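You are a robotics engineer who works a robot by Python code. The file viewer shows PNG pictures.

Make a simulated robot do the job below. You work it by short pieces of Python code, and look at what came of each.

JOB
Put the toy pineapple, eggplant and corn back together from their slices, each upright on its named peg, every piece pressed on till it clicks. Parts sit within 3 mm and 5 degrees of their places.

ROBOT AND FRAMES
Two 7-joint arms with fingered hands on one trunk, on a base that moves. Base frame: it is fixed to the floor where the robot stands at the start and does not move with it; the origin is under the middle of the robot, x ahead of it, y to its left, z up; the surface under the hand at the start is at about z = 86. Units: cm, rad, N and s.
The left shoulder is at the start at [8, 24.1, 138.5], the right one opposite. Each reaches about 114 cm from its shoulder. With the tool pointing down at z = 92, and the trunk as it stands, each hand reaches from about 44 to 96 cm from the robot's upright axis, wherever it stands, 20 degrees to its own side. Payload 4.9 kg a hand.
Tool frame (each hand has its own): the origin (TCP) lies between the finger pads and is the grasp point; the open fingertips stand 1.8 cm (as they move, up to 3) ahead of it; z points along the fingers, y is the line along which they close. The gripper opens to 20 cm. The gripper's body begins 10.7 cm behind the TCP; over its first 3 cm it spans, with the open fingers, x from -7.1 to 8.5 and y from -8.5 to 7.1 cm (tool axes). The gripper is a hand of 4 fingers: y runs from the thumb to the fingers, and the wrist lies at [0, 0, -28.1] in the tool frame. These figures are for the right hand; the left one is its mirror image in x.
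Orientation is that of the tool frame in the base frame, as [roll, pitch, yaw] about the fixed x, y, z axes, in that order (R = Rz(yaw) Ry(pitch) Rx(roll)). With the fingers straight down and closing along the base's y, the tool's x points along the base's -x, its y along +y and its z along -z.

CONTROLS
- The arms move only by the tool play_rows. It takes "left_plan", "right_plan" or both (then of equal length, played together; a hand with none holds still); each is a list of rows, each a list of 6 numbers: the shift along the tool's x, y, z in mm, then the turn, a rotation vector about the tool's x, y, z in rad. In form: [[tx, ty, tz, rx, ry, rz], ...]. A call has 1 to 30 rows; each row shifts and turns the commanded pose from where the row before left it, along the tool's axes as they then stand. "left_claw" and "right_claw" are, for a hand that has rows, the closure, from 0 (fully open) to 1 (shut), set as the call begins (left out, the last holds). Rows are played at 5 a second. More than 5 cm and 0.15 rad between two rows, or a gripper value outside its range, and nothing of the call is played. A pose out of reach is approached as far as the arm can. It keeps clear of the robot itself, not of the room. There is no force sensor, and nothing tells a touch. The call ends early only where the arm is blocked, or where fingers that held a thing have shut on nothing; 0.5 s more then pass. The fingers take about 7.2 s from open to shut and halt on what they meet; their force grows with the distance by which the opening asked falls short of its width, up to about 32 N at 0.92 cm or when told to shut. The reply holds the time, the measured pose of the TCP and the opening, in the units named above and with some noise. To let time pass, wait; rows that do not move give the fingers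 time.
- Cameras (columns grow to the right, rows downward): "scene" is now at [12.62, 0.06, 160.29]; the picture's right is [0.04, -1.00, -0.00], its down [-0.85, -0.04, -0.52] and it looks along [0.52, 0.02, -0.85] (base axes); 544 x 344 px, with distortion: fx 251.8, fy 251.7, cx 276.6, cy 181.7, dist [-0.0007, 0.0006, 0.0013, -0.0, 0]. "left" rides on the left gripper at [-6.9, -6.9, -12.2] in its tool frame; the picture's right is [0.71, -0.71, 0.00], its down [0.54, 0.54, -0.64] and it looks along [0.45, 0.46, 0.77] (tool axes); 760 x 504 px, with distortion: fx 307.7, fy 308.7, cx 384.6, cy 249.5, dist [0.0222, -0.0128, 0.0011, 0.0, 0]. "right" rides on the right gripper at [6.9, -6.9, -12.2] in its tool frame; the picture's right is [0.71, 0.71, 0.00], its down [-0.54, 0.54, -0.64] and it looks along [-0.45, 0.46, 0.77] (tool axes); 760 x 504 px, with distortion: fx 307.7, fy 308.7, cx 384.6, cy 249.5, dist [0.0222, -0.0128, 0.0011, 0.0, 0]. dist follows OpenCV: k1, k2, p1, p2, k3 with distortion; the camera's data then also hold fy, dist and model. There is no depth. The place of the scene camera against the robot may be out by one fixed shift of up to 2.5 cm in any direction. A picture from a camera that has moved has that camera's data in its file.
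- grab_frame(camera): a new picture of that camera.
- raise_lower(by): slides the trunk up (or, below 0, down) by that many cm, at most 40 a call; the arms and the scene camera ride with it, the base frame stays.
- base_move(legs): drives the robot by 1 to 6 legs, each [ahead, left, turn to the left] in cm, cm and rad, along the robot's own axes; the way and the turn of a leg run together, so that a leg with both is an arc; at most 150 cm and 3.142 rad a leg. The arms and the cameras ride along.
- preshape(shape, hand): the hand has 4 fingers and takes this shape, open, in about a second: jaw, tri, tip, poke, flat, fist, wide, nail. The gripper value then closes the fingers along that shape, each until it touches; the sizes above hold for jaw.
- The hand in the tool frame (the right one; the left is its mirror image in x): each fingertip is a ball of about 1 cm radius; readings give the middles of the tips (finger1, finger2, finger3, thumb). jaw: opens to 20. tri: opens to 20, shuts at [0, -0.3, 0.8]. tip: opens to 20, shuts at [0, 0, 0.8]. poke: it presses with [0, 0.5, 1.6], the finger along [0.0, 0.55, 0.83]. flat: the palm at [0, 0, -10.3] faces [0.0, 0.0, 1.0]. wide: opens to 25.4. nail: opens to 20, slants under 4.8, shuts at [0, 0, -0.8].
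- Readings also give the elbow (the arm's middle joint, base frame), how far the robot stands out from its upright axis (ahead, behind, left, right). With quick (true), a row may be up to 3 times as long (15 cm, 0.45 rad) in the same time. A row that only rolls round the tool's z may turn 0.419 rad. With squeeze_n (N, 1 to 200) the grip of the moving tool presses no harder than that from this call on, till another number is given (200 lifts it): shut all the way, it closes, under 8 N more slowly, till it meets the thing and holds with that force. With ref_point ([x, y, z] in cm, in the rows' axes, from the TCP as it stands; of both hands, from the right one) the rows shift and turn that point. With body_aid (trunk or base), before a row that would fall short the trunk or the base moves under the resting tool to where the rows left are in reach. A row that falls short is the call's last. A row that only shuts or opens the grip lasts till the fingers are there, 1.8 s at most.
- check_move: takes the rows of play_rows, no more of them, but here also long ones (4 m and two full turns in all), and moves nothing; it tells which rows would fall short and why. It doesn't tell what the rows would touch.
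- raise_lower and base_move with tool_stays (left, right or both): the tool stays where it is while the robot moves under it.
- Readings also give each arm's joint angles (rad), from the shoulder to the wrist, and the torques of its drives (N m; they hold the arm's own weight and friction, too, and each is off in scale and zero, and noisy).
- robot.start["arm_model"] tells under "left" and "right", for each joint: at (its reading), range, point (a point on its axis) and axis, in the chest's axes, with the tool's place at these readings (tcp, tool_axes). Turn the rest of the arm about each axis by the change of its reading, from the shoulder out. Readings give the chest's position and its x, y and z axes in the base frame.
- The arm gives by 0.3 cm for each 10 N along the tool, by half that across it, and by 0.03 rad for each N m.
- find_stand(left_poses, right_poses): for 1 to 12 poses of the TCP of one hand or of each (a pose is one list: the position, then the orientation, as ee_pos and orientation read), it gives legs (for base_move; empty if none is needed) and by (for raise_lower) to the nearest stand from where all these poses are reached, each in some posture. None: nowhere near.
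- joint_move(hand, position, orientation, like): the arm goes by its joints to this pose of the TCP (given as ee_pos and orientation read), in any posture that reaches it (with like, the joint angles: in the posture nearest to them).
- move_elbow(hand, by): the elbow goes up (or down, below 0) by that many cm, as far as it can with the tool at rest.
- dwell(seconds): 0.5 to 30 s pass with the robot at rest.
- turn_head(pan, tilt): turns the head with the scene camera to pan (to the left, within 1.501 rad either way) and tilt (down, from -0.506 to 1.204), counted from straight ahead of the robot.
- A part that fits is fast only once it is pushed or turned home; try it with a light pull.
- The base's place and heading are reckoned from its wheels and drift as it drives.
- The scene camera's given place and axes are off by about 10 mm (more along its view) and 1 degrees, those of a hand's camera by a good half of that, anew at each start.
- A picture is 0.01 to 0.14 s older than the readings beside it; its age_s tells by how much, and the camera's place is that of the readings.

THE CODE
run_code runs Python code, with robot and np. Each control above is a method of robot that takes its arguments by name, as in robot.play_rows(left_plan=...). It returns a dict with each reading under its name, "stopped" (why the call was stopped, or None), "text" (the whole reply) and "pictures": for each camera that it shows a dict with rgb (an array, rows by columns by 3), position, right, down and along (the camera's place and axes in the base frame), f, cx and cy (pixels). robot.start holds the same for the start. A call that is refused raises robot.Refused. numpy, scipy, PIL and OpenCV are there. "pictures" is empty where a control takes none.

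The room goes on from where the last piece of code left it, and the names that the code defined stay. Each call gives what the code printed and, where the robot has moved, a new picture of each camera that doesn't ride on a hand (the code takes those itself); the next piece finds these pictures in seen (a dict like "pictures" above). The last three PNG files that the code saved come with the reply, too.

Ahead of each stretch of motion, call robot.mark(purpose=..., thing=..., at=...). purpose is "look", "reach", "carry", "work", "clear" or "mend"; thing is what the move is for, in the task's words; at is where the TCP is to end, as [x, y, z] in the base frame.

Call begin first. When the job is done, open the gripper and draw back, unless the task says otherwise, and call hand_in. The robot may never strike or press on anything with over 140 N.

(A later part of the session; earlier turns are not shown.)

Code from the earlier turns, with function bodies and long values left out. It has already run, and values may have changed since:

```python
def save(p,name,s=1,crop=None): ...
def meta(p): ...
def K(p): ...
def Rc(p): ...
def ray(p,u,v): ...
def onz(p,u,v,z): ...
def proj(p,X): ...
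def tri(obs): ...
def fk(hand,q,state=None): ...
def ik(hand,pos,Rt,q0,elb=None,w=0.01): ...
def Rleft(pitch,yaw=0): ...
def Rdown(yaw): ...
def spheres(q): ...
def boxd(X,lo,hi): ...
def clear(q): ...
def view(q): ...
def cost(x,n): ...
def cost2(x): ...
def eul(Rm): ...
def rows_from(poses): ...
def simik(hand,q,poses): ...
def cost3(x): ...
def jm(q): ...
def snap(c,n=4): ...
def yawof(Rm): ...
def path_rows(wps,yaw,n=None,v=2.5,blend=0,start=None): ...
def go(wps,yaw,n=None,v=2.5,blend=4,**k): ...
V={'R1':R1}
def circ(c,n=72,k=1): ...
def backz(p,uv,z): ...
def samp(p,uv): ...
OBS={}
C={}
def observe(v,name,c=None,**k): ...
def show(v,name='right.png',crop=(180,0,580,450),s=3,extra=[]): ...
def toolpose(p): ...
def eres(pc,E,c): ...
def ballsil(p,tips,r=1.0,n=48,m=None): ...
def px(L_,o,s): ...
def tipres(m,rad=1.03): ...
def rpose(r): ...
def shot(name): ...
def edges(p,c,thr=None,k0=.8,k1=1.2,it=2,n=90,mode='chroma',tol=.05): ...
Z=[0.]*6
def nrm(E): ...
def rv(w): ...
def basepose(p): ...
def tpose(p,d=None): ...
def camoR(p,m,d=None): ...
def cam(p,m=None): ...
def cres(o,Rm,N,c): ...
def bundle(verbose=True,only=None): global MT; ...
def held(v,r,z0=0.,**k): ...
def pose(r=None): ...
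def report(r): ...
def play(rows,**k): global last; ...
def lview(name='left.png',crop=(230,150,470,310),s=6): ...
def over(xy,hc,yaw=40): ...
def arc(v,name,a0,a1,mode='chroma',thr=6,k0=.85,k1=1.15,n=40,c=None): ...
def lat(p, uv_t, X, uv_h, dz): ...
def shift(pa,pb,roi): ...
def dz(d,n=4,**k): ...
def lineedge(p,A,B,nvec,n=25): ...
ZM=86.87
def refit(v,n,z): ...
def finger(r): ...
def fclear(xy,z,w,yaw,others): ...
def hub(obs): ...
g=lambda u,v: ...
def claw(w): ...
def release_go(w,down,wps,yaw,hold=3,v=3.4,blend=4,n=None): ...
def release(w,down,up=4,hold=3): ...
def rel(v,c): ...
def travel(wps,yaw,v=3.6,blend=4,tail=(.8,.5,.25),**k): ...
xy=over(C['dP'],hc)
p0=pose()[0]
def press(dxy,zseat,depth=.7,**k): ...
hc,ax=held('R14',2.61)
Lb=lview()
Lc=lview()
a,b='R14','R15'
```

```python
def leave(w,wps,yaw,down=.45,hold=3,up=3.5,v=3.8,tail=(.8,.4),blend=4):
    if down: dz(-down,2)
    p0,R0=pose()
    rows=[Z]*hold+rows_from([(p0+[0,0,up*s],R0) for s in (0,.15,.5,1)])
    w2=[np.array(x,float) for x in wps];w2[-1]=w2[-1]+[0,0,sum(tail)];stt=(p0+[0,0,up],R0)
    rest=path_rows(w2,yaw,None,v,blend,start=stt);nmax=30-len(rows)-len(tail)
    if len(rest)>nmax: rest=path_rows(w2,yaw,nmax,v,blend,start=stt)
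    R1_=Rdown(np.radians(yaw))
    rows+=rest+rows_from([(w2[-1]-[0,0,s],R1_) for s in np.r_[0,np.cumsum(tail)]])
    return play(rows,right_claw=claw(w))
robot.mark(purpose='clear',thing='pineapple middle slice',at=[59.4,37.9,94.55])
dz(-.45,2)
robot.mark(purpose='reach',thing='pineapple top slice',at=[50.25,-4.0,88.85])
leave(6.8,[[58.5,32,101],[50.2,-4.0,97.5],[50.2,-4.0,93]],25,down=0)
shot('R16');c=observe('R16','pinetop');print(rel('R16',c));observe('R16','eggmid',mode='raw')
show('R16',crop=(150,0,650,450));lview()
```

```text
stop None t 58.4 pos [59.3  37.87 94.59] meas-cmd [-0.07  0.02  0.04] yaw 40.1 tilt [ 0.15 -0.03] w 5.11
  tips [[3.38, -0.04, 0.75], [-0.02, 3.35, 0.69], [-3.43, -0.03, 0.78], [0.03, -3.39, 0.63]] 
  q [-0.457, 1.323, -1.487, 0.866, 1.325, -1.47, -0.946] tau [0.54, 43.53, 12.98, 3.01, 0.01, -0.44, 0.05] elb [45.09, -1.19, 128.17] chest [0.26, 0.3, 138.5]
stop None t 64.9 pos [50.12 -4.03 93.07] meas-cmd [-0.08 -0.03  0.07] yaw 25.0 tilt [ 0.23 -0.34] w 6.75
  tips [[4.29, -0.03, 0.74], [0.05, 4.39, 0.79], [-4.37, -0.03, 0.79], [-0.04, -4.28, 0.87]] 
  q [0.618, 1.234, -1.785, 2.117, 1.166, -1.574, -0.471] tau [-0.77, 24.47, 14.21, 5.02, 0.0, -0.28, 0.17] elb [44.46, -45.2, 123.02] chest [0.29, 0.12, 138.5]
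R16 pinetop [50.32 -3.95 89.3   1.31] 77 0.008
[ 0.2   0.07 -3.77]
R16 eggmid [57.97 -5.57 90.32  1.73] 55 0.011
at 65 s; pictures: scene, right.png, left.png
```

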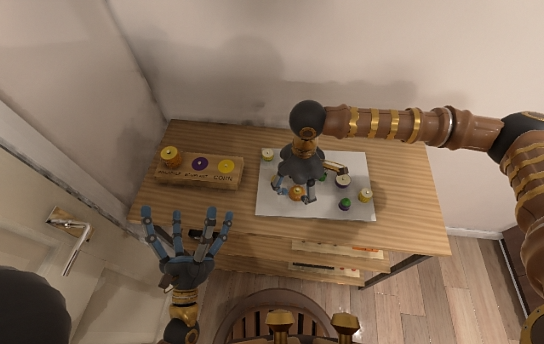

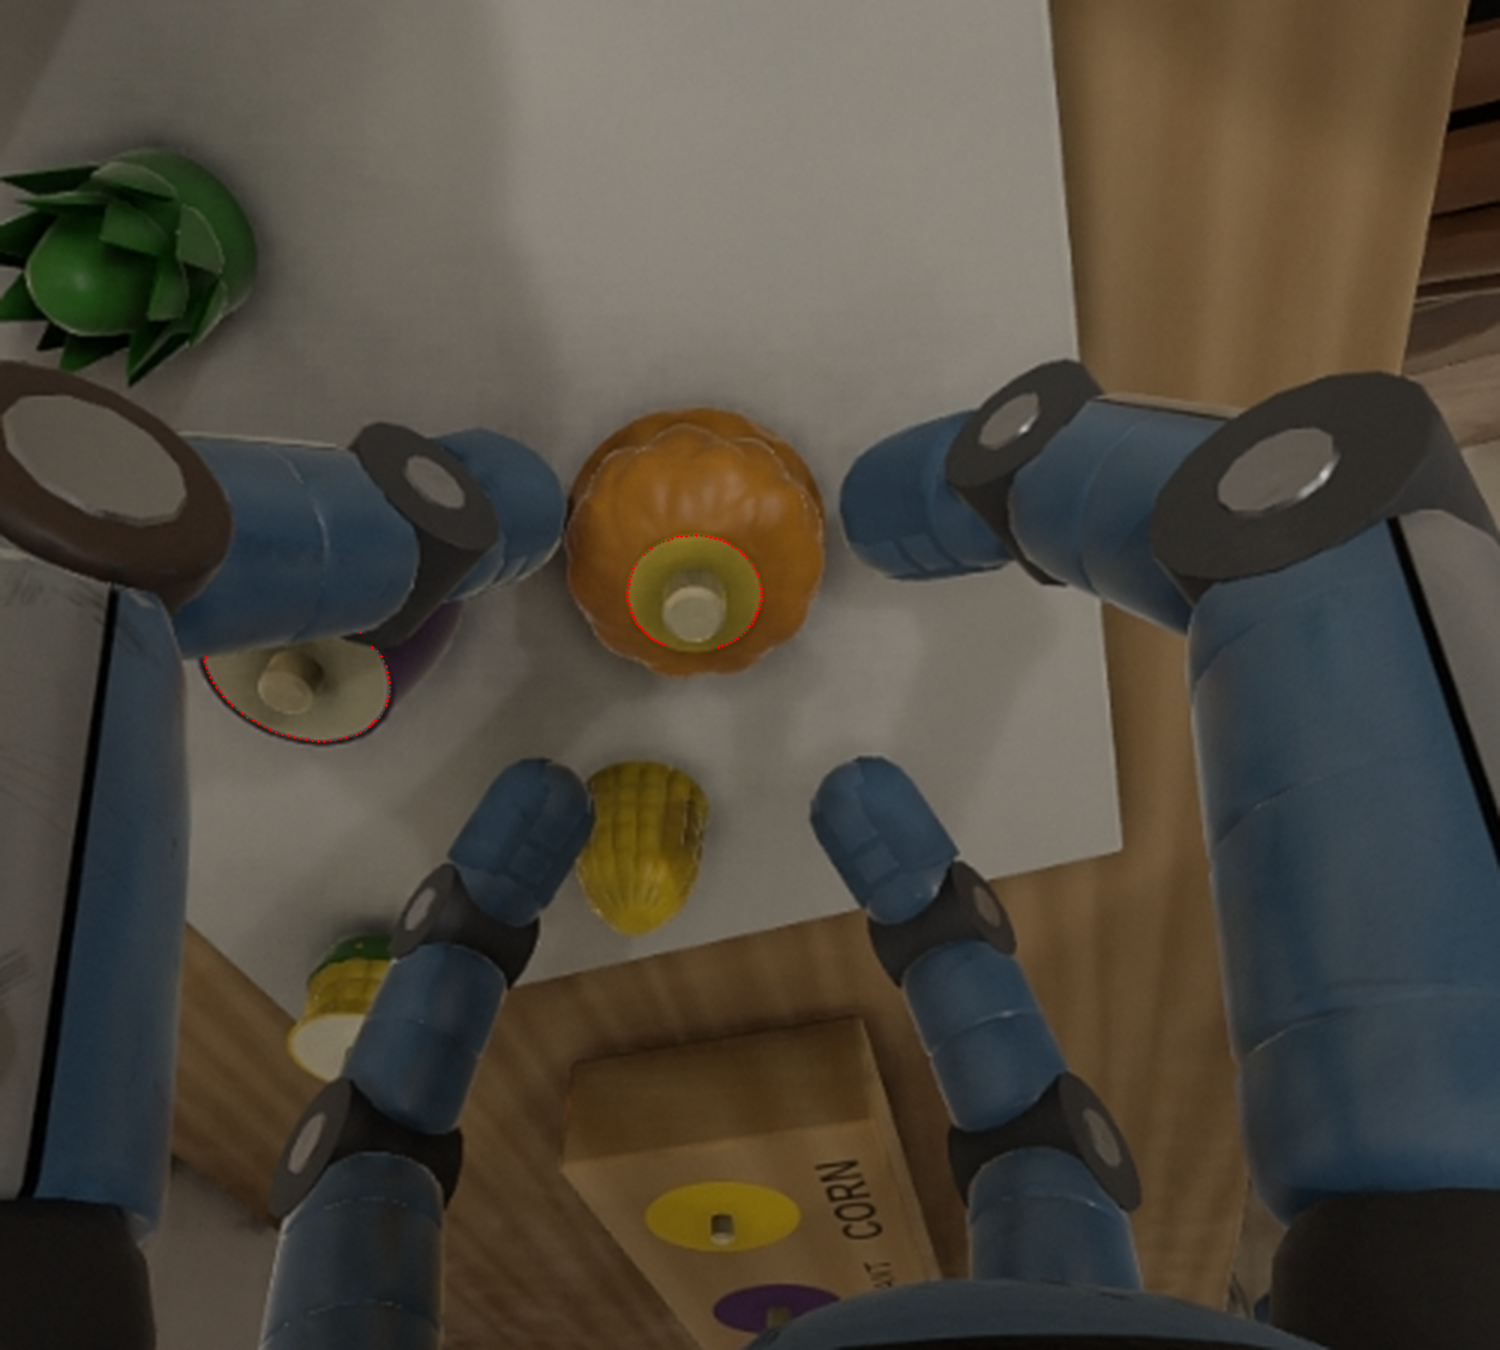

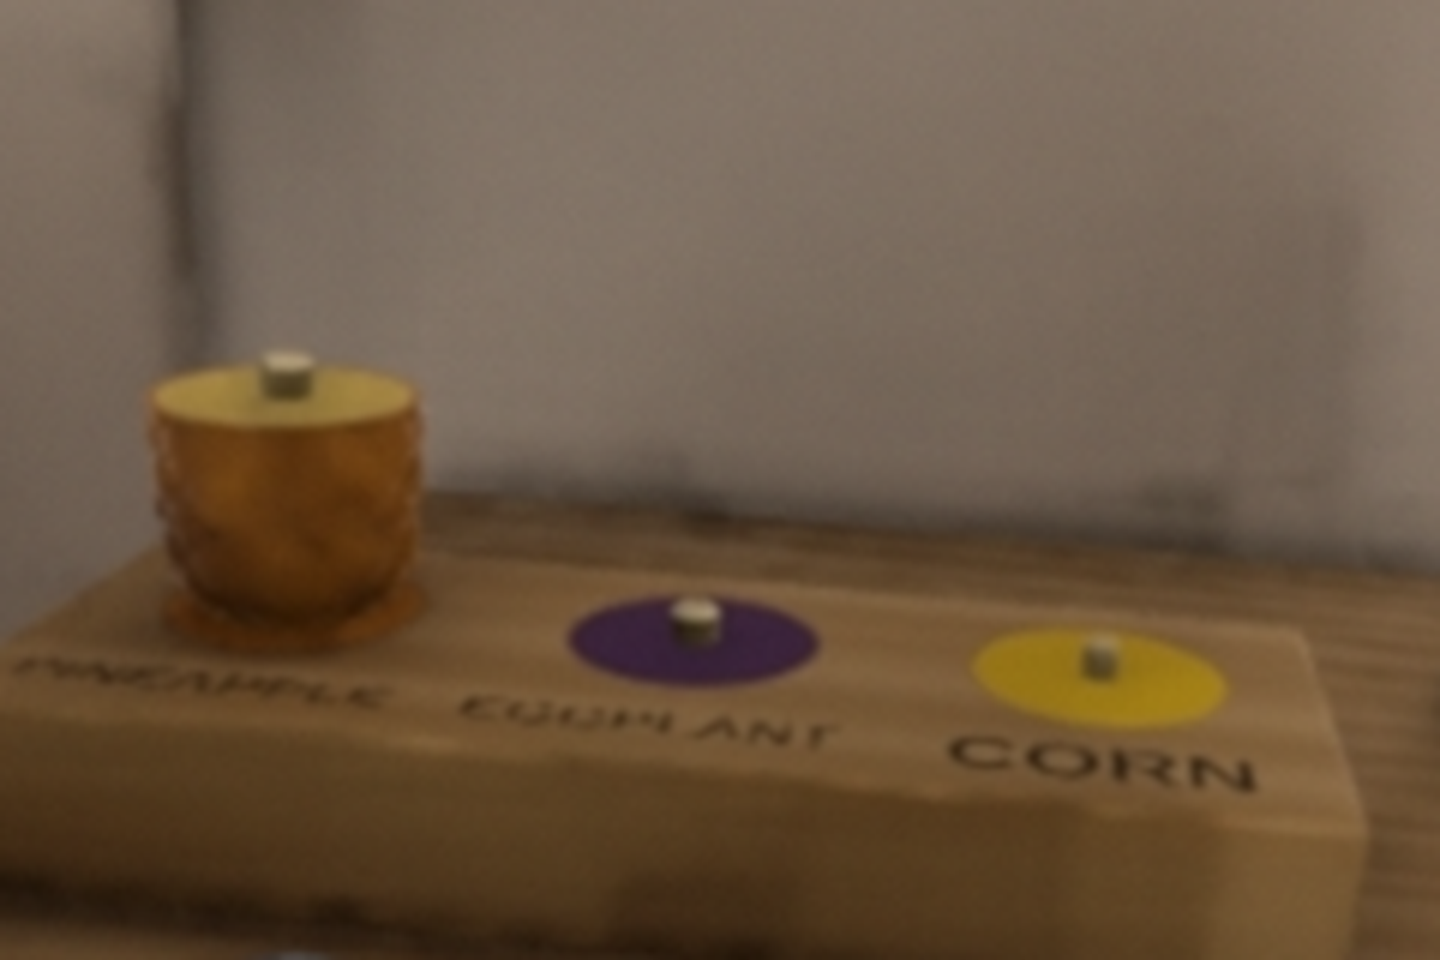

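```python
HC0=np.array([-.08,.11,0])
xy=over([50.3,-3.97],HC0,25)
go([[*xy,91.5],[*xy,88.78]],25,n=6,blend=.5)
shot('R17');c=observe('R17','pinetop');print(rel('R17',c));held('R17',1.31,.5)
assert np.linalg.norm(rel('R17',c)[:2])<.35
play([Z]*4,right_claw=1.0,squeeze_n=14)
shot('G3');hc,ax=held('G3',1.31,.5);show('G3',crop=(200,80,600,400))
```

```text
stop None t 66.6 pos [50.11 -4.13 88.95] meas-cmd [-0.16 -0.03  0.17] yaw 25.0 tilt [ 0.3  -0.22] w 6.8
  tips [[4.29, -0.03, 0.74], [0.01, 4.29, 0.78], [-4.37, -0.03, 0.79], [-0.04, -4.28, 0.87]] 
  q [0.625, 1.19, -1.847, 2.072, 1.1, -1.529, -0.497] tau [0.27, 21.98, 12.4, 3.98, -0.02, -0.06, 0.16] elb [43.66, -44.89, 120.75] chest [0.24, 0.12, 138.51]
R17 pinetop [50.23 -4.01 89.3   1.31] 73 0.009
[0.12 0.12 0.35]
held R17 centre(tool) [-0.14  0.04 -0.37] axis(tool,deg) [ 0.65 -0.43] | world [50.22 -4.03 89.32] [-0.11 -0.89] 73 0.14
stop None t 68.5 pos [50.15 -4.15 88.95] meas-cmd [-0.13 -0.05  0.17] yaw 25.0 tilt [ 0.24 -0.23] w 4.84
  tips [[3.38, -0.01, 0.81], [-0.03, 3.5, 0.73], [-3.27, -0.01, 0.78], [-0.04, -3.01, 0.91]] 
  q [0.623, 1.19, -1.847, 2.07, 1.1, -1.529, -0.497] tau [0.0, 23.22, 12.69, 4.53, -0.07, -0.38, 0.23] elb [43.55, -45.02, 120.66] chest [0.26, 0.13, 138.5]
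held G3 centre(tool) [-0.09  0.27 -0.41] axis(tool,deg) [ 0.22 -0.03] | world [50.11 -3.86 89.36] [ 0.05 -0.35] 72 0.1
at 69 s; pictures: scene, right.png
```

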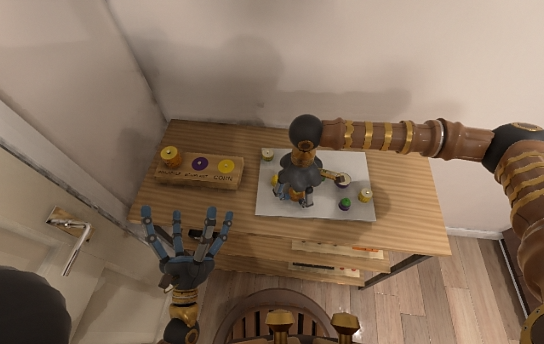

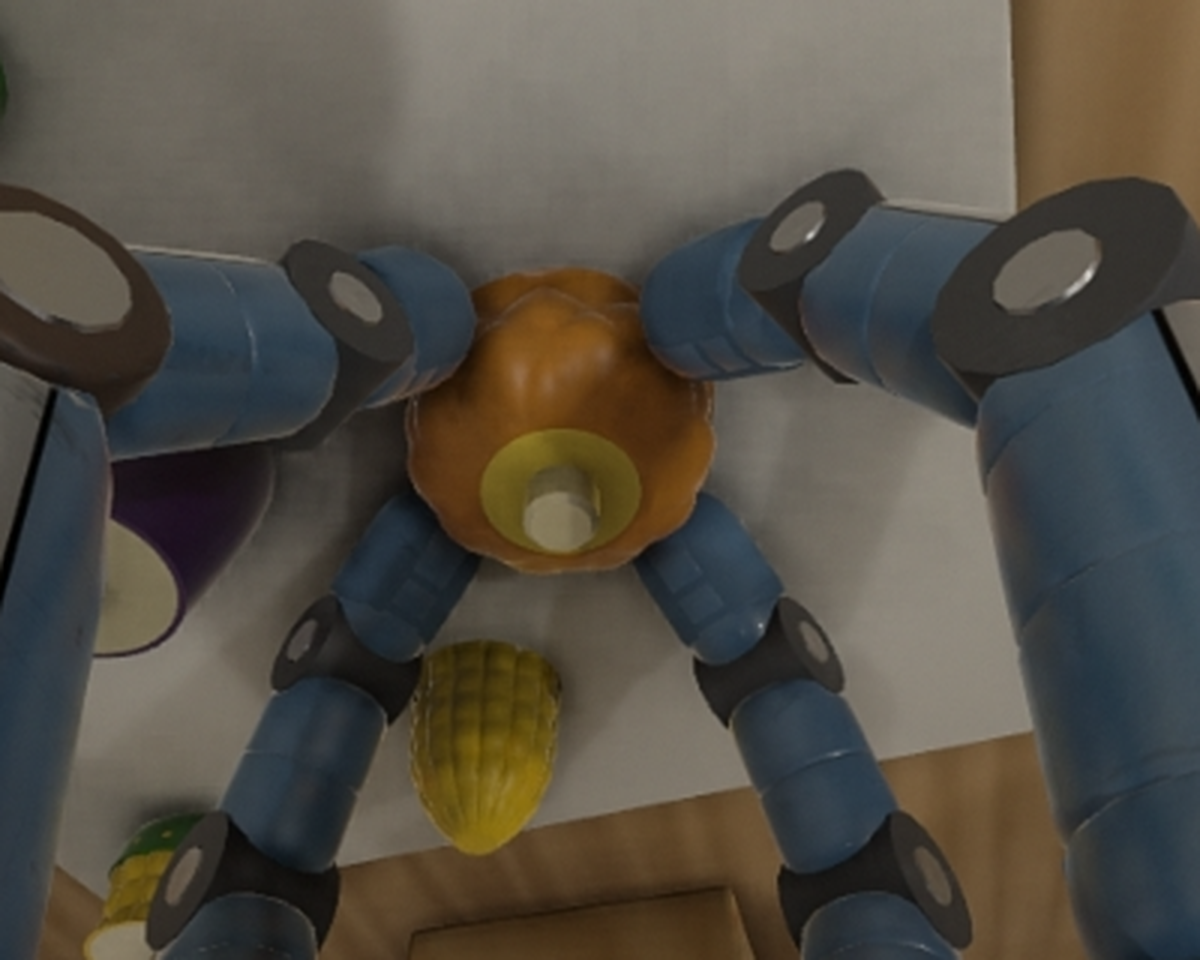

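```python
robot.mark(purpose='carry',thing='pineapple top slice',at=[59.5,37.7,97.0])
dz(1.5,3)
shot('G3b');hc2,ax=held('G3b',1.31,.5)
assert np.linalg.norm(hc2-hc)<.15
hc=hc2;xy=over([59.38,38.0],hc);p0=pose()[0]
travel([[p0[0],p0[1],98.5],[*xy,102.5],[*xy,98.3]],40)
shot('R18');hc,ax=held('R18',1.31,.5);observe('R18','dE2')
show('R18',crop=(230,0,540,330),extra=[circ([59.38,38,94.95,2.61])]);lview()
```

```text
stop None t 69.4 pos [50.16 -4.14 90.3 ] meas-cmd [-0.11 -0.04  0.02] yaw 25.1 tilt [ 0.29 -0.26] w 4.8
  tips [[3.38, -0.01, 0.81], [0.1, 3.51, 0.7], [-3.27, -0.01, 0.78], [-0.04, -3.01, 0.91]] 
  q [0.623, 1.203, -1.826, 2.089, 1.119, -1.548, -0.49] tau [0.9, 24.13, 13.48, 4.69, 0.11, -0.16, 0.06] elb [43.83, -45.27, 121.1] chest [0.28, 0.12, 138.5]
held G3b centre(tool) [-0.08  0.27 -0.41] axis(tool,deg) [0.21 0.05] | world [50.12 -3.86 90.71] [ 0.07 -0.3 ] 72 0.11
stop None t 74.9 pos [59.5  37.68 98.43] meas-cmd [ 0.01 -0.06  0.13] yaw 39.9 tilt [ 0.04 -0.32] w 4.85
  tips [[3.3, 0.04, 0.63], [-0.07, 3.51, 0.66], [-3.27, -0.01, 0.78], [-0.04, -3.01, 0.91]] 
  q [-0.443, 1.367, -1.482, 0.901, 1.353, -1.517, -0.927] tau [0.54, 40.58, 11.91, 2.04, -0.01, -0.16, 0.13] elb [45.96, -1.5, 129.61] chest [0.29, 0.26, 138.51]
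held R18 centre(tool) [-0.11  0.26 -0.4 ] axis(tool,deg) [0.29 0.39] | world [59.41 37.96 98.83] [-0.43 -0.2 ] 72 0.1
R18 dE2 [58.74 29.01 90.18  2.78] 46 0.005
at 75 s; pictures: scene, right.png, left.png
```

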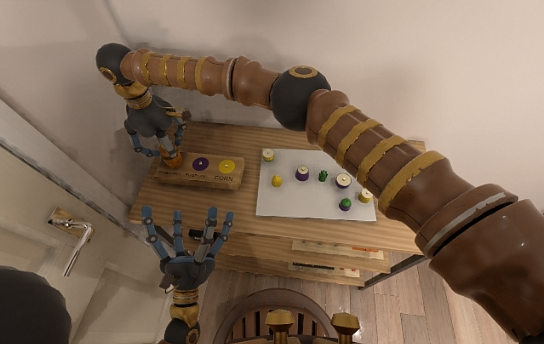

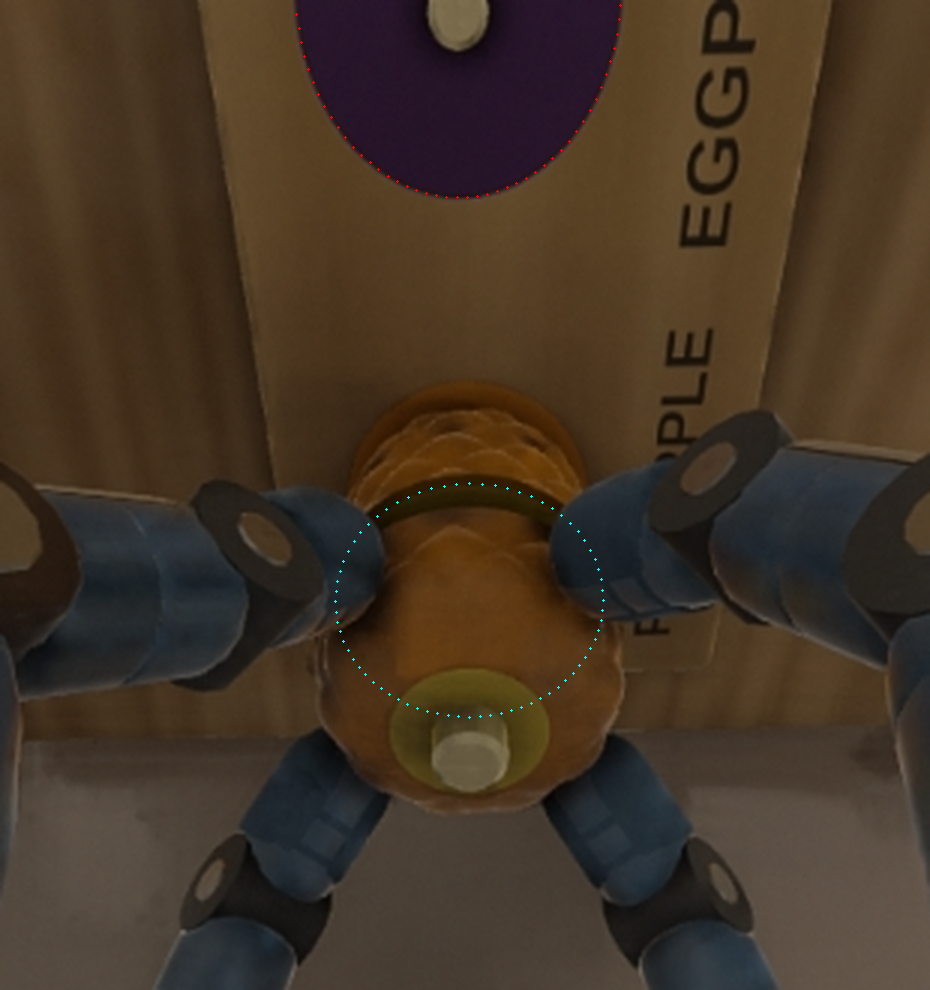

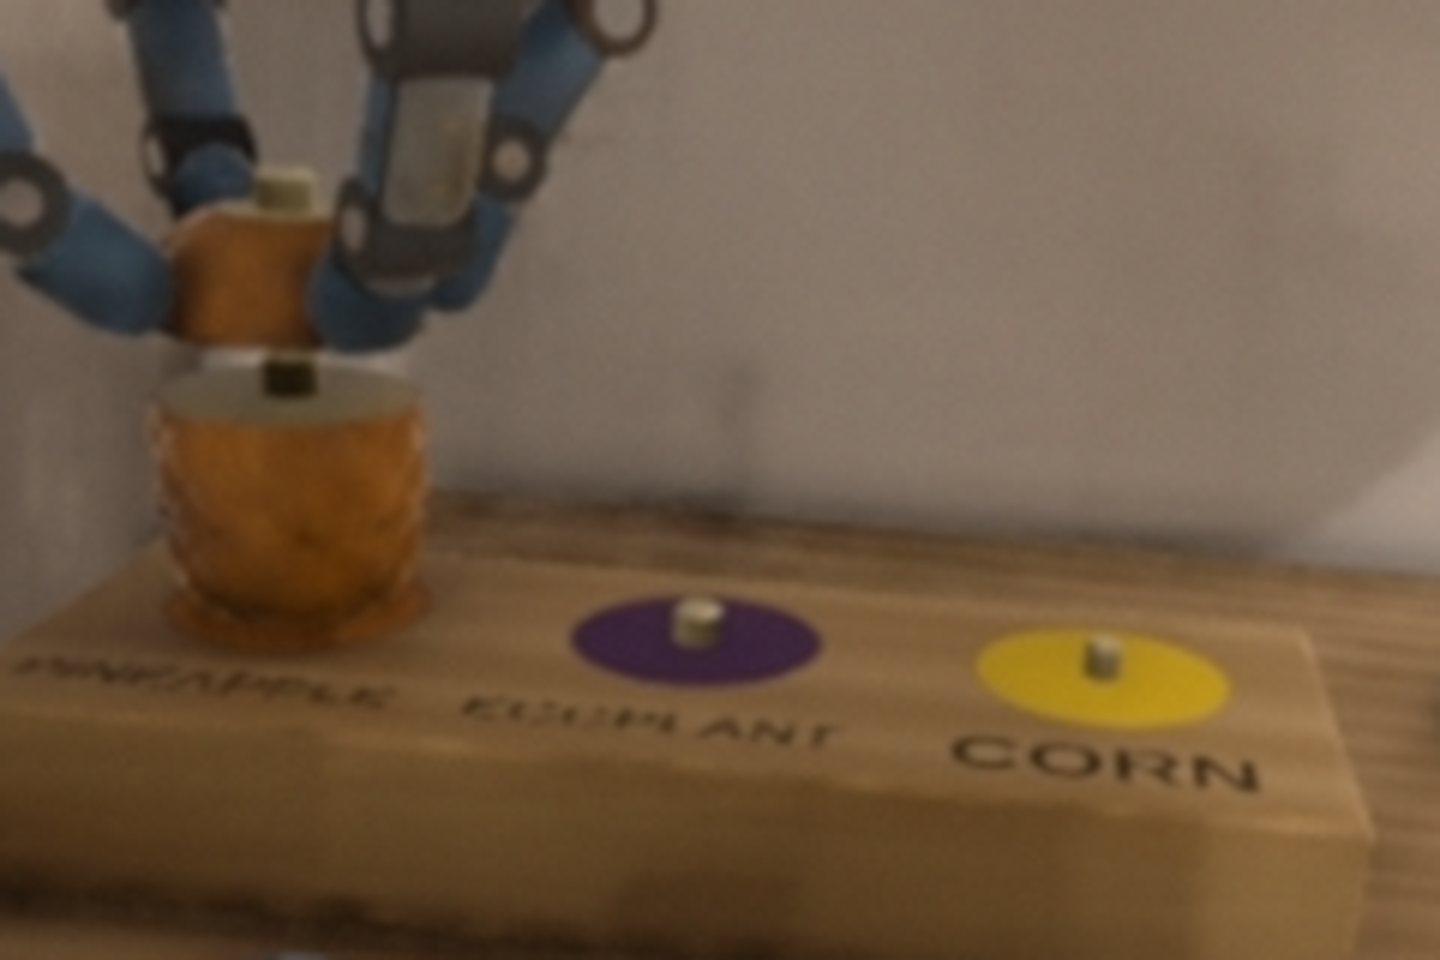

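```python
robot.mark(purpose='work',thing='press pineapple top slice on',at=[59.4,37.8,96.95])
press([-.06,.06],96.93,squeeze_n=18)
shot('R19');hc,ax=held('R19',1.31,.5);observe('R19','dE2')
show('R19',crop=(230,0,540,330));Lb=lview()
```

```text
stop None t 77.1 pos [59.4  37.74 96.87] meas-cmd [-0.04 -0.07  0.64] yaw 40.0 tilt [ 0.12 -0.23] w 4.85
  tips [[3.3, 0.04, 0.63], [-0.07, 3.51, 0.66], [-3.38, -0.1, 0.73], [0.01, -3.07, 0.76]] 
  q [-0.454, 1.347, -1.482, 0.88, 1.337, -1.497, -0.935] tau [-1.2, 32.36, 8.63, 2.44, 0.51, 0.02, 0.12] elb [45.35, -0.98, 129.03] chest [0.17, 0.12, 138.53]
held R19 centre(tool) [-0.12  0.25 -0.47] axis(tool,deg) [ 0.5  -0.25] | world [59.33 38.   97.34] [-0.1  -0.74] 72 0.12
R19 dE2 [58.69 28.98 90.18  2.78] 45 0.004
at 77 s; pictures: scene, right.png, left.png
```

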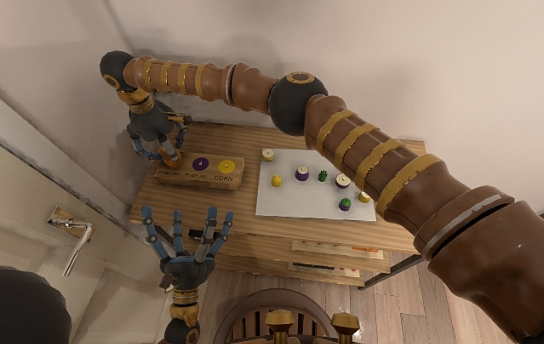

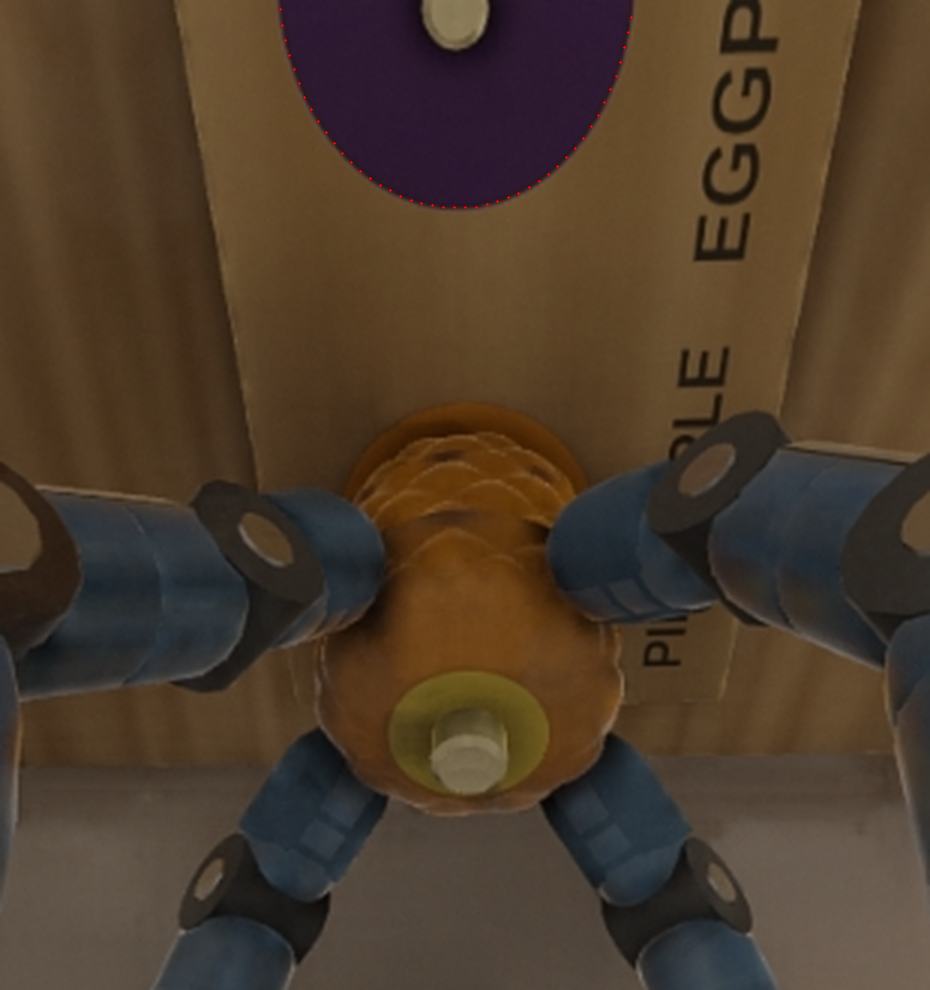

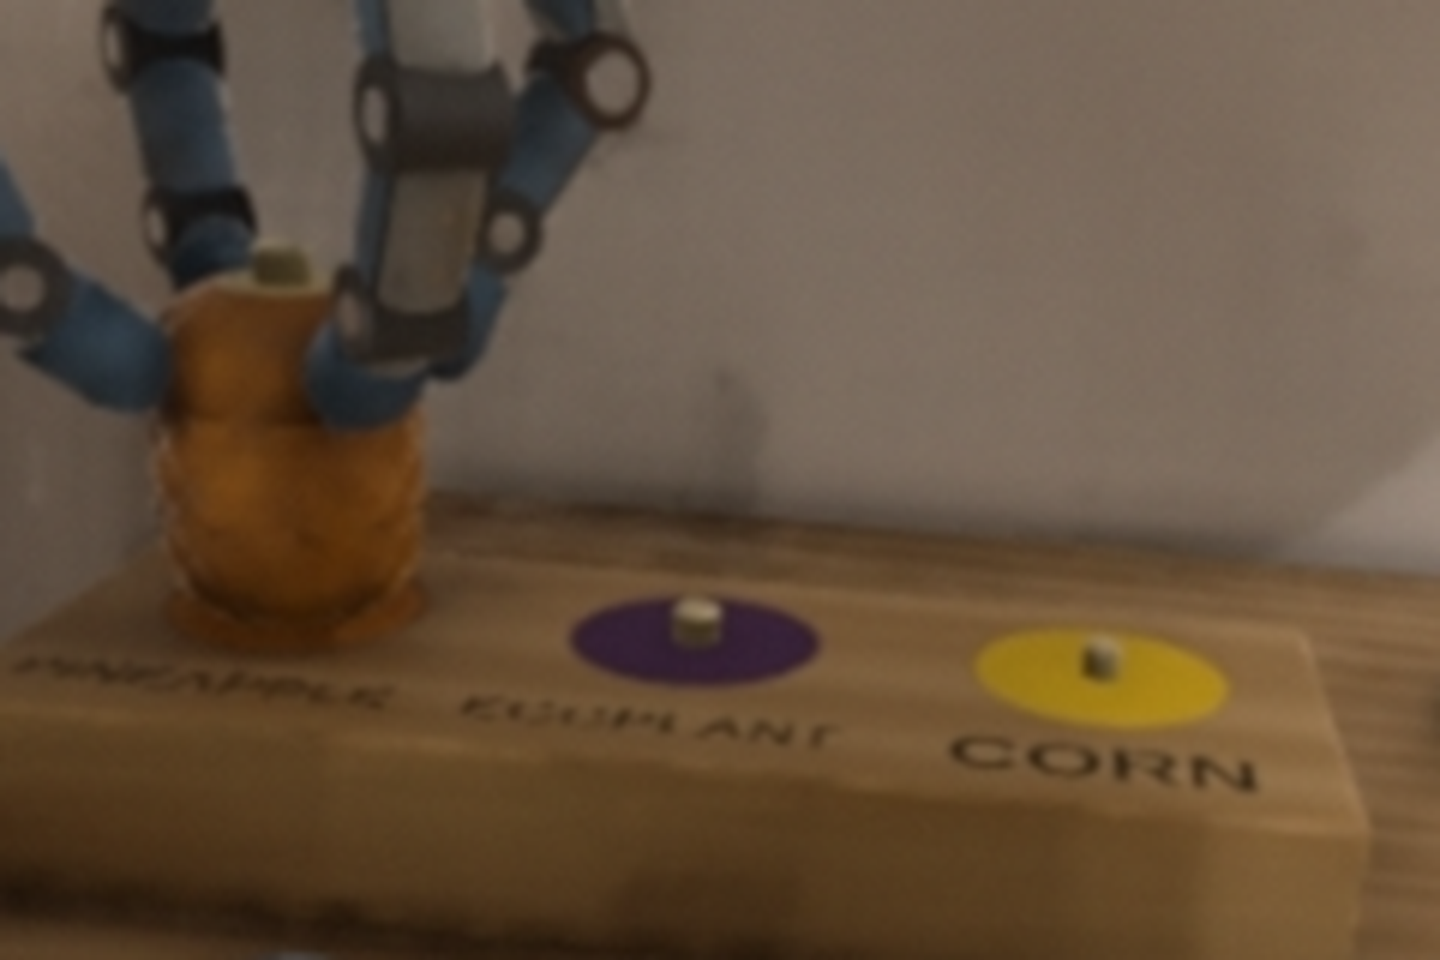

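```python
ROI=dict(textP=(232,258,300,272),textE=(305,264,372,278),textC=(386,270,442,285),matedge=(468,255,500,300))
def pull(d,**rois):
    global Lc
    dz(d,4);Lc=lview()
    print({n:shift(Lb,Lc,roi).round(2).tolist() for n,roi in {**rois,**ROI}.items()})
robot.mark(purpose='work',thing='light pull on pineapple top slice',at=[59.4,37.8,97.3])
pull(1.07,piece=(262,188,284,202),lower=(254,228,304,256))
```

```text
stop None t 78.3 pos [59.42 37.75 97.16] meas-cmd [-0.01 -0.06 -0.14] yaw 39.8 tilt [ 0.06 -0.  ] w 4.82
  tips [[3.25, 0.0, 0.83], [-0.07, 3.51, 0.66], [-3.37, 0.03, 0.82], [0.01, -3.07, 0.76]] 
  q [-0.445, 1.347, -1.477, 0.897, 1.335, -1.503, -0.927] tau [-0.26, 45.45, 14.37, 3.09, 0.12, 0.03, 0.13] elb [45.76, -1.34, 129.13] chest [0.27, 0.31, 138.62]
{'piece': [0.05, -1.23], 'lower': [0.2, -0.96], 'textP': [-0.27, -1.08], 'textE': [0.06, -0.54], 'textC': [0.19, -0.07], 'matedge': [0.24, 0.15]}
at 78 s; pictures: scene, left.png
```

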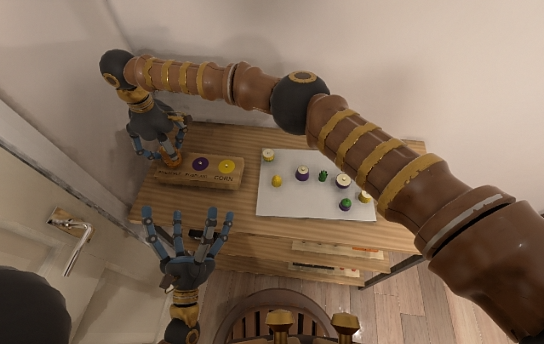

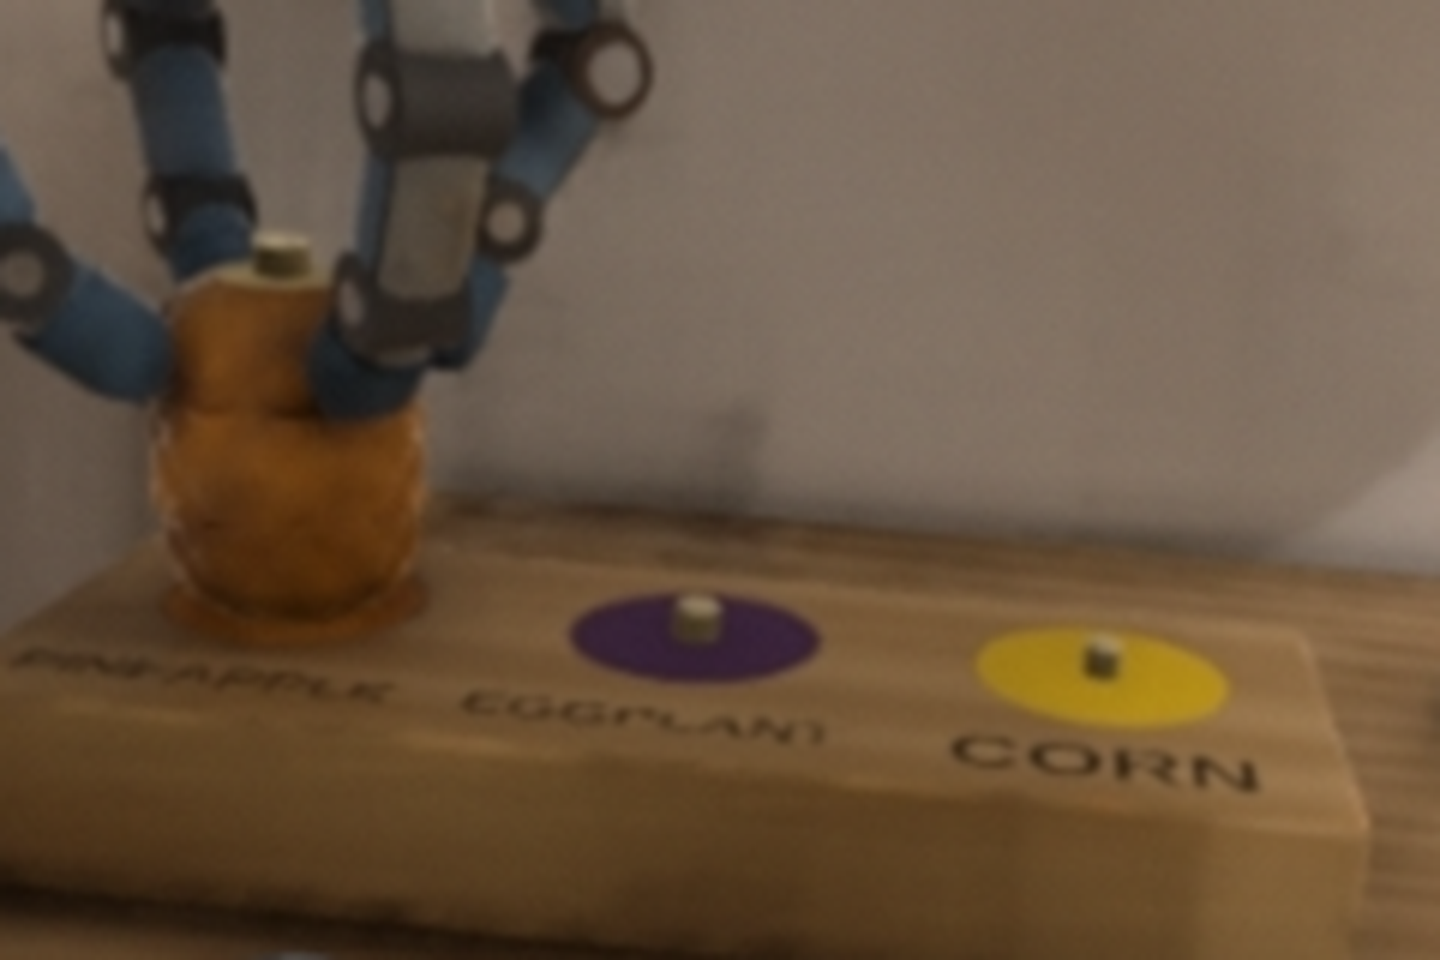

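```python
robot.mark(purpose='clear',thing='pineapple top slice',at=[59.4,37.8,96.95])
dz(-.35,2)
robot.mark(purpose='reach',thing='pineapple crown',at=[56.65,-12.75,89.1])
leave(5.6,[[58.8,32,102.5],[56.65,-12.78,98],[56.65,-12.78,93.5]],31,down=0,hold=2)
shot('R20');observe('R20','eggmid',mode='raw');observe('R20','eggbot',mode='raw')
show('R20',crop=(200,0,600,400),extra=[circ([56.65,-12.67,ZM,1.3]),[[56.65,-12.67,90.41]]]);lview()
```

```text
stop None t 78.9 pos [59.28 37.91 96.91] meas-cmd [-0.16  0.11 -0.04] yaw 39.8 tilt [0.11 0.03] w 4.82
  tips [[3.29, 0.01, 0.76], [-0.07, 3.51, 0.66], [-3.37, 0.03, 0.82], [0.01, -3.07, 0.76]] 
  q [-0.447, 1.346, -1.475, 0.894, 1.333, -1.499, -0.927] tau [-0.23, 43.19, 13.48, 2.96, 0.19, -0.19, 0.02] elb [45.45, -1.41, 128.89] chest [0.27, 0.34, 138.64]
stop None t 85.6 pos [ 56.53 -12.79  93.44] meas-cmd [-0.12 -0.01 -0.06] yaw 30.7 tilt [0.   0.11] w 5.57
  tips [[3.73, 0.02, 0.78], [-0.08, 3.81, 0.83], [-3.75, 0.06, 0.76], [0.0, -3.74, 0.79]] 
  q [0.787, 1.265, -1.761, 2.035, 1.213, -1.543, -0.824] tau [0.06, 24.83, 14.8, 3.98, -0.04, -0.27, 0.32] elb [40.89, -51.43, 124.24] chest [0.3, 0.01, 138.47]
R20 eggmid [57.89 -5.69 90.32  1.71] 89 0.01
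R20 eggbot [ 54.76 -18.94  90.09   2.33] 90 0.004
at 86 s; pictures: scene, right.png, left.png
```

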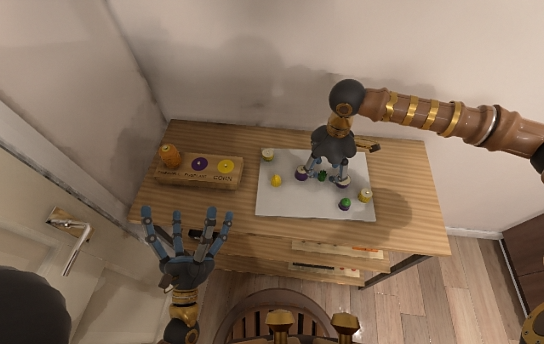

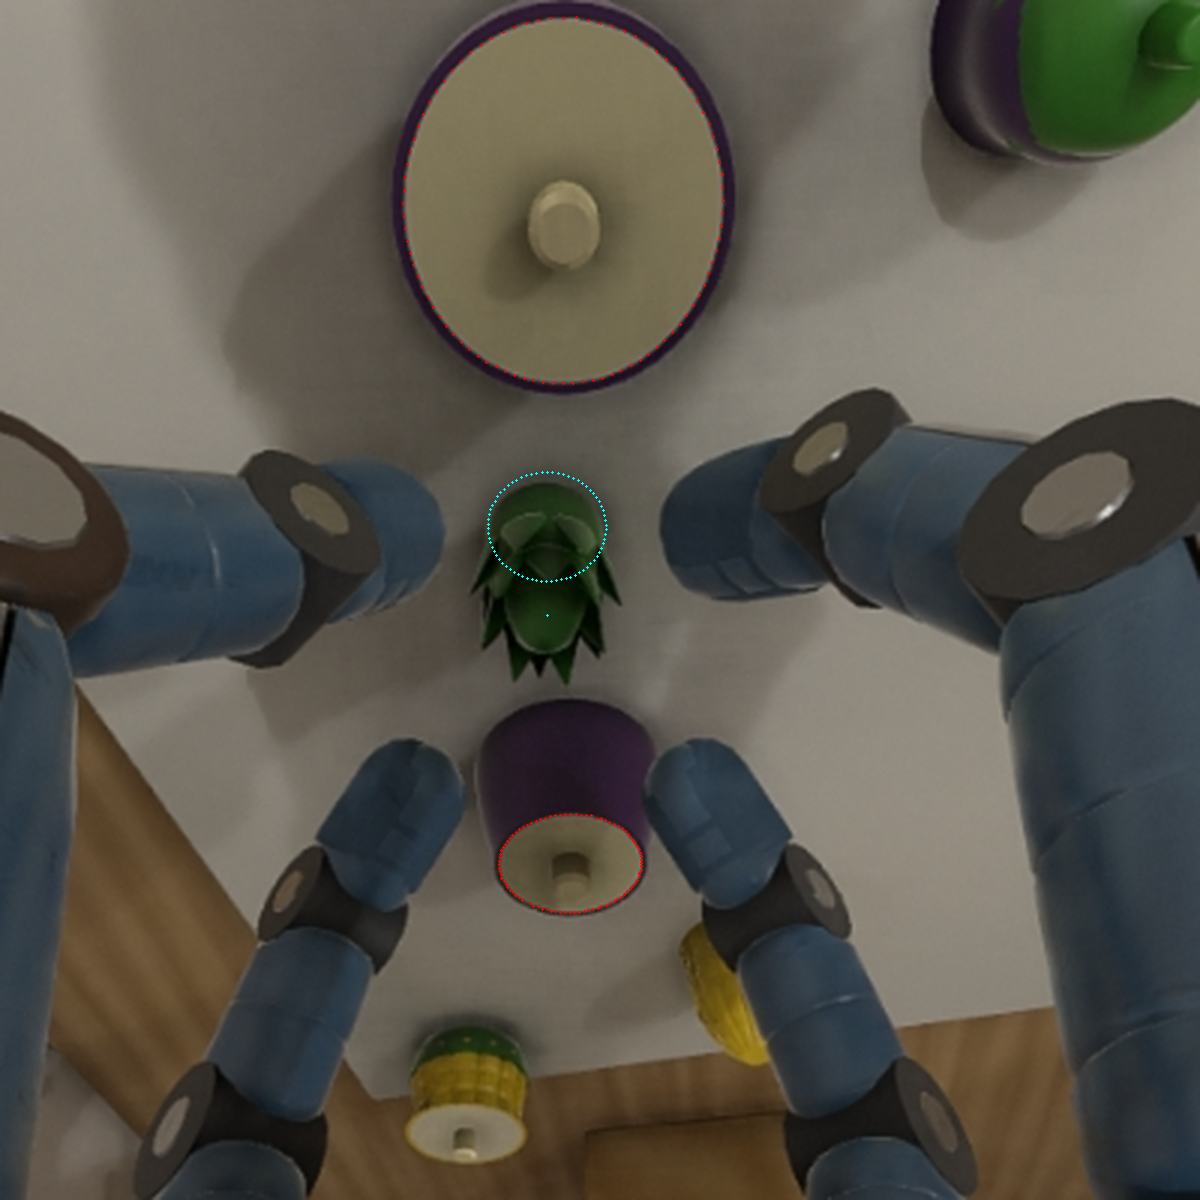

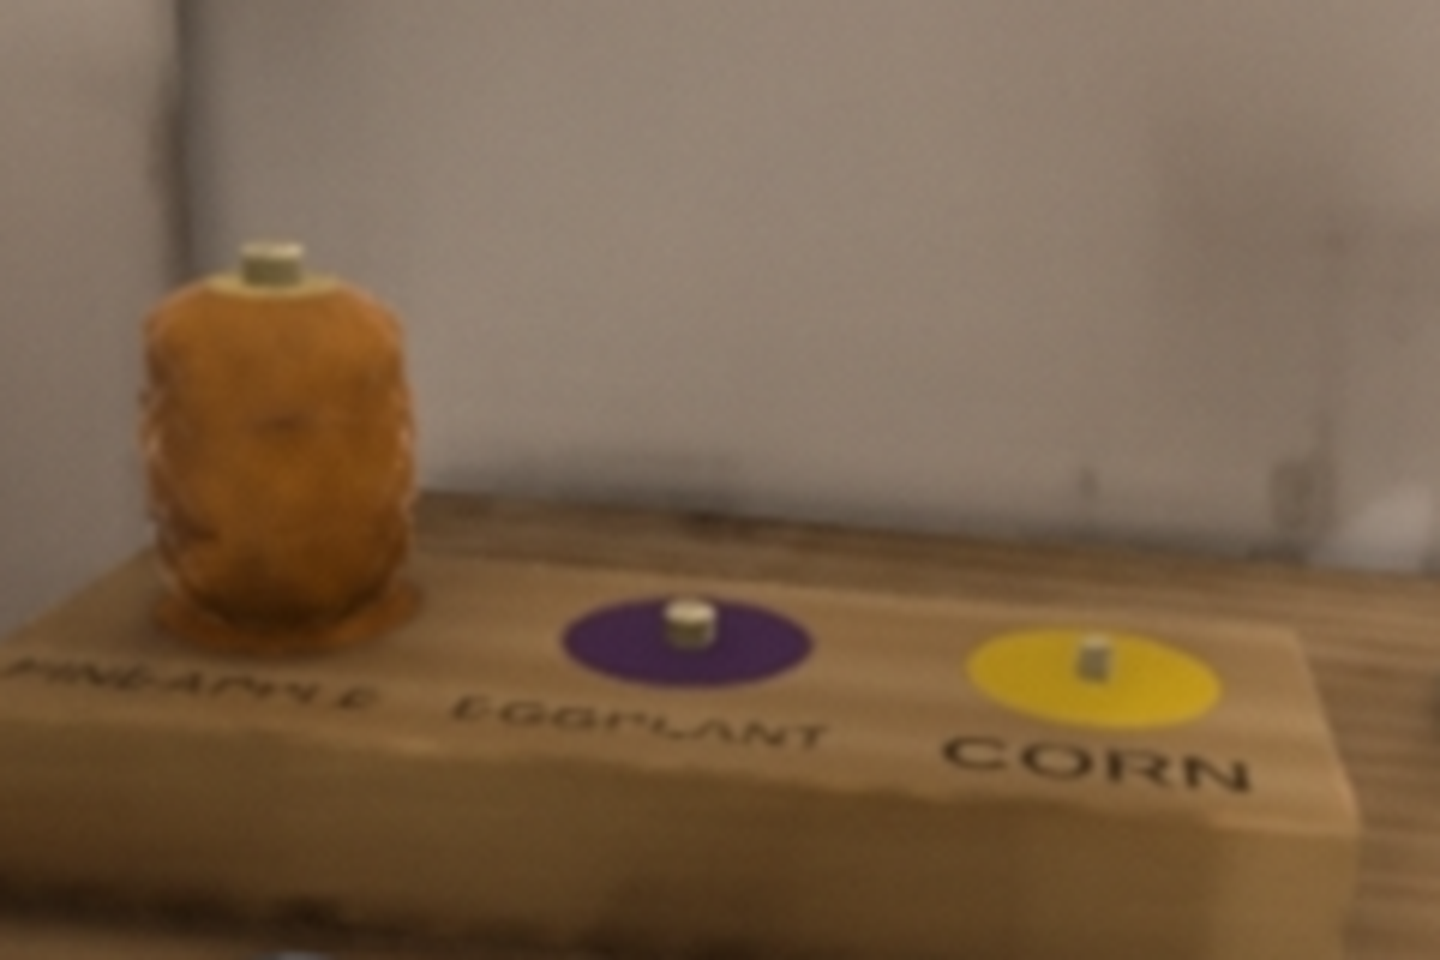

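```python
def fitc(X):
    s=np.linalg.lstsq(np.c_[2*X[:,:2],np.ones(len(X))],(X[:,:2]**2).sum(1),rcond=None)[0];r_=np.sqrt(s[2]+s[0]**2+s[1]**2)
    return np.array([s[0],s[1],r_]),(np.linalg.norm(X[:,:2]-s[:2],axis=1)-r_).std()
for k in [k for k in OBS if k[1] in('dE2','pinebot2')]: OBS.pop(k)
bundle(only=['dC','dE','dP','eggbot','eggmid','pinetop','pinemid'])
X=np.vstack([backz(cam(V['R16']),px([(150,150),(200,165),(240,210),(257,260)],(150,0),3),ZM),backz(cam(V['R11']),px([(750,735),(770,716),(795,712),(825,718),(843,740)],(150,0),3),ZM),backz(cam(V['R20']),px([(495,510),(515,490),(548,482),(580,490),(602,510)],(200,0),3),ZM)])
cc,sd=fitc(X);print(cc,sd,tpose(V['R20'])[0])
assert np.linalg.norm(cc[:2]-[56.65,-12.67])<.35
xy=over(cc,HC0,31)+[.05,0]
go([[*xy,92],[*xy,89.08]],31,n=6,blend=.5,right_claw=claw(4.5))
shot('R21');show('R21','a.png',crop=(280,120,490,330),s=5,extra=[circ([cc[0],cc[1],ZM,cc[2]],36)])
play([Z]*4,right_claw=1.0,squeeze_n=15)
shot('G4');show('G4','b.png',crop=(280,120,490,330),s=5,extra=[circ([cc[0],cc[1],ZM,cc[2]],36)])
```

```text
res ('R4', 'dC') 0.38
mount [-0.03  0.26  0.34] [-0.13  0.27  0.34] sd [0.04 0.05 0.07] [0.08 0.08 0.08] tip rms 0.05
view corr {'R20': [-0.05, -0.03, 0.08]}
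dC [58.14 19.95 90.24  2.76] [0.04 0.05 0.08] 2
dE [58.77 28.94 90.25  2.78] [0.04 0.05 0.08] 4
dP [59.42 37.9  90.24  2.79] [0.04 0.06 0.08] 2
eggbot [ 54.69 -19.04  90.22   2.33] [0.04 0.04 0.07] 5
eggmid [57.84 -5.73 90.41  1.72] [0.03 0.04 0.07] 6
pinemid [ 62.63 -16.48  89.42   2.6 ] [0.04 0.04 0.08] 3
pinetop [50.23 -4.11 89.41  1.3 ] [0.03 0.05 0.08] 6
[ 56.66 -12.57   1.26] 0.046138038796140805 [ 56.48 -12.82  93.52]
stop None t 87.2 pos [ 56.62 -12.8   89.14] meas-cmd [-0.08 -0.1   0.06] yaw 30.7 tilt [-0.06  0.09] w 4.52
  tips [[3.19, -0.05, 0.81], [0.0, 3.19, 0.79], [-3.21, 0.01, 0.79], [-0.01, -3.19, 0.79]] 
  q [0.785, 1.216, -1.819, 1.986, 1.148, -1.497, -0.848] tau [0.42, 24.54, 14.27, 5.05, -0.07, -0.12, 0.08] elb [40.11, -50.98, 122.06] chest [0.31, 0.01, 138.47]
stop None t 89.1 pos [ 56.61 -12.81  89.16] meas-cmd [-0.09 -0.1   0.08] yaw 30.7 tilt [-0.04  0.09] w 2.29
  tips [[2.0, -0.1, 0.81], [0.1, 2.02, 0.83], [-1.99, 0.09, 0.69], [-0.02, -2.08, 0.69]] 
  q [0.787, 1.218, -1.819, 1.986, 1.147, -1.497, -0.846] tau [0.84, 24.81, 14.91, 5.42, 0.05, -0.22, 0.13] elb [40.11, -50.98, 122.06] chest [0.3, 0.01, 138.47]
at 89 s; pictures: scene, a.png, b.png
```

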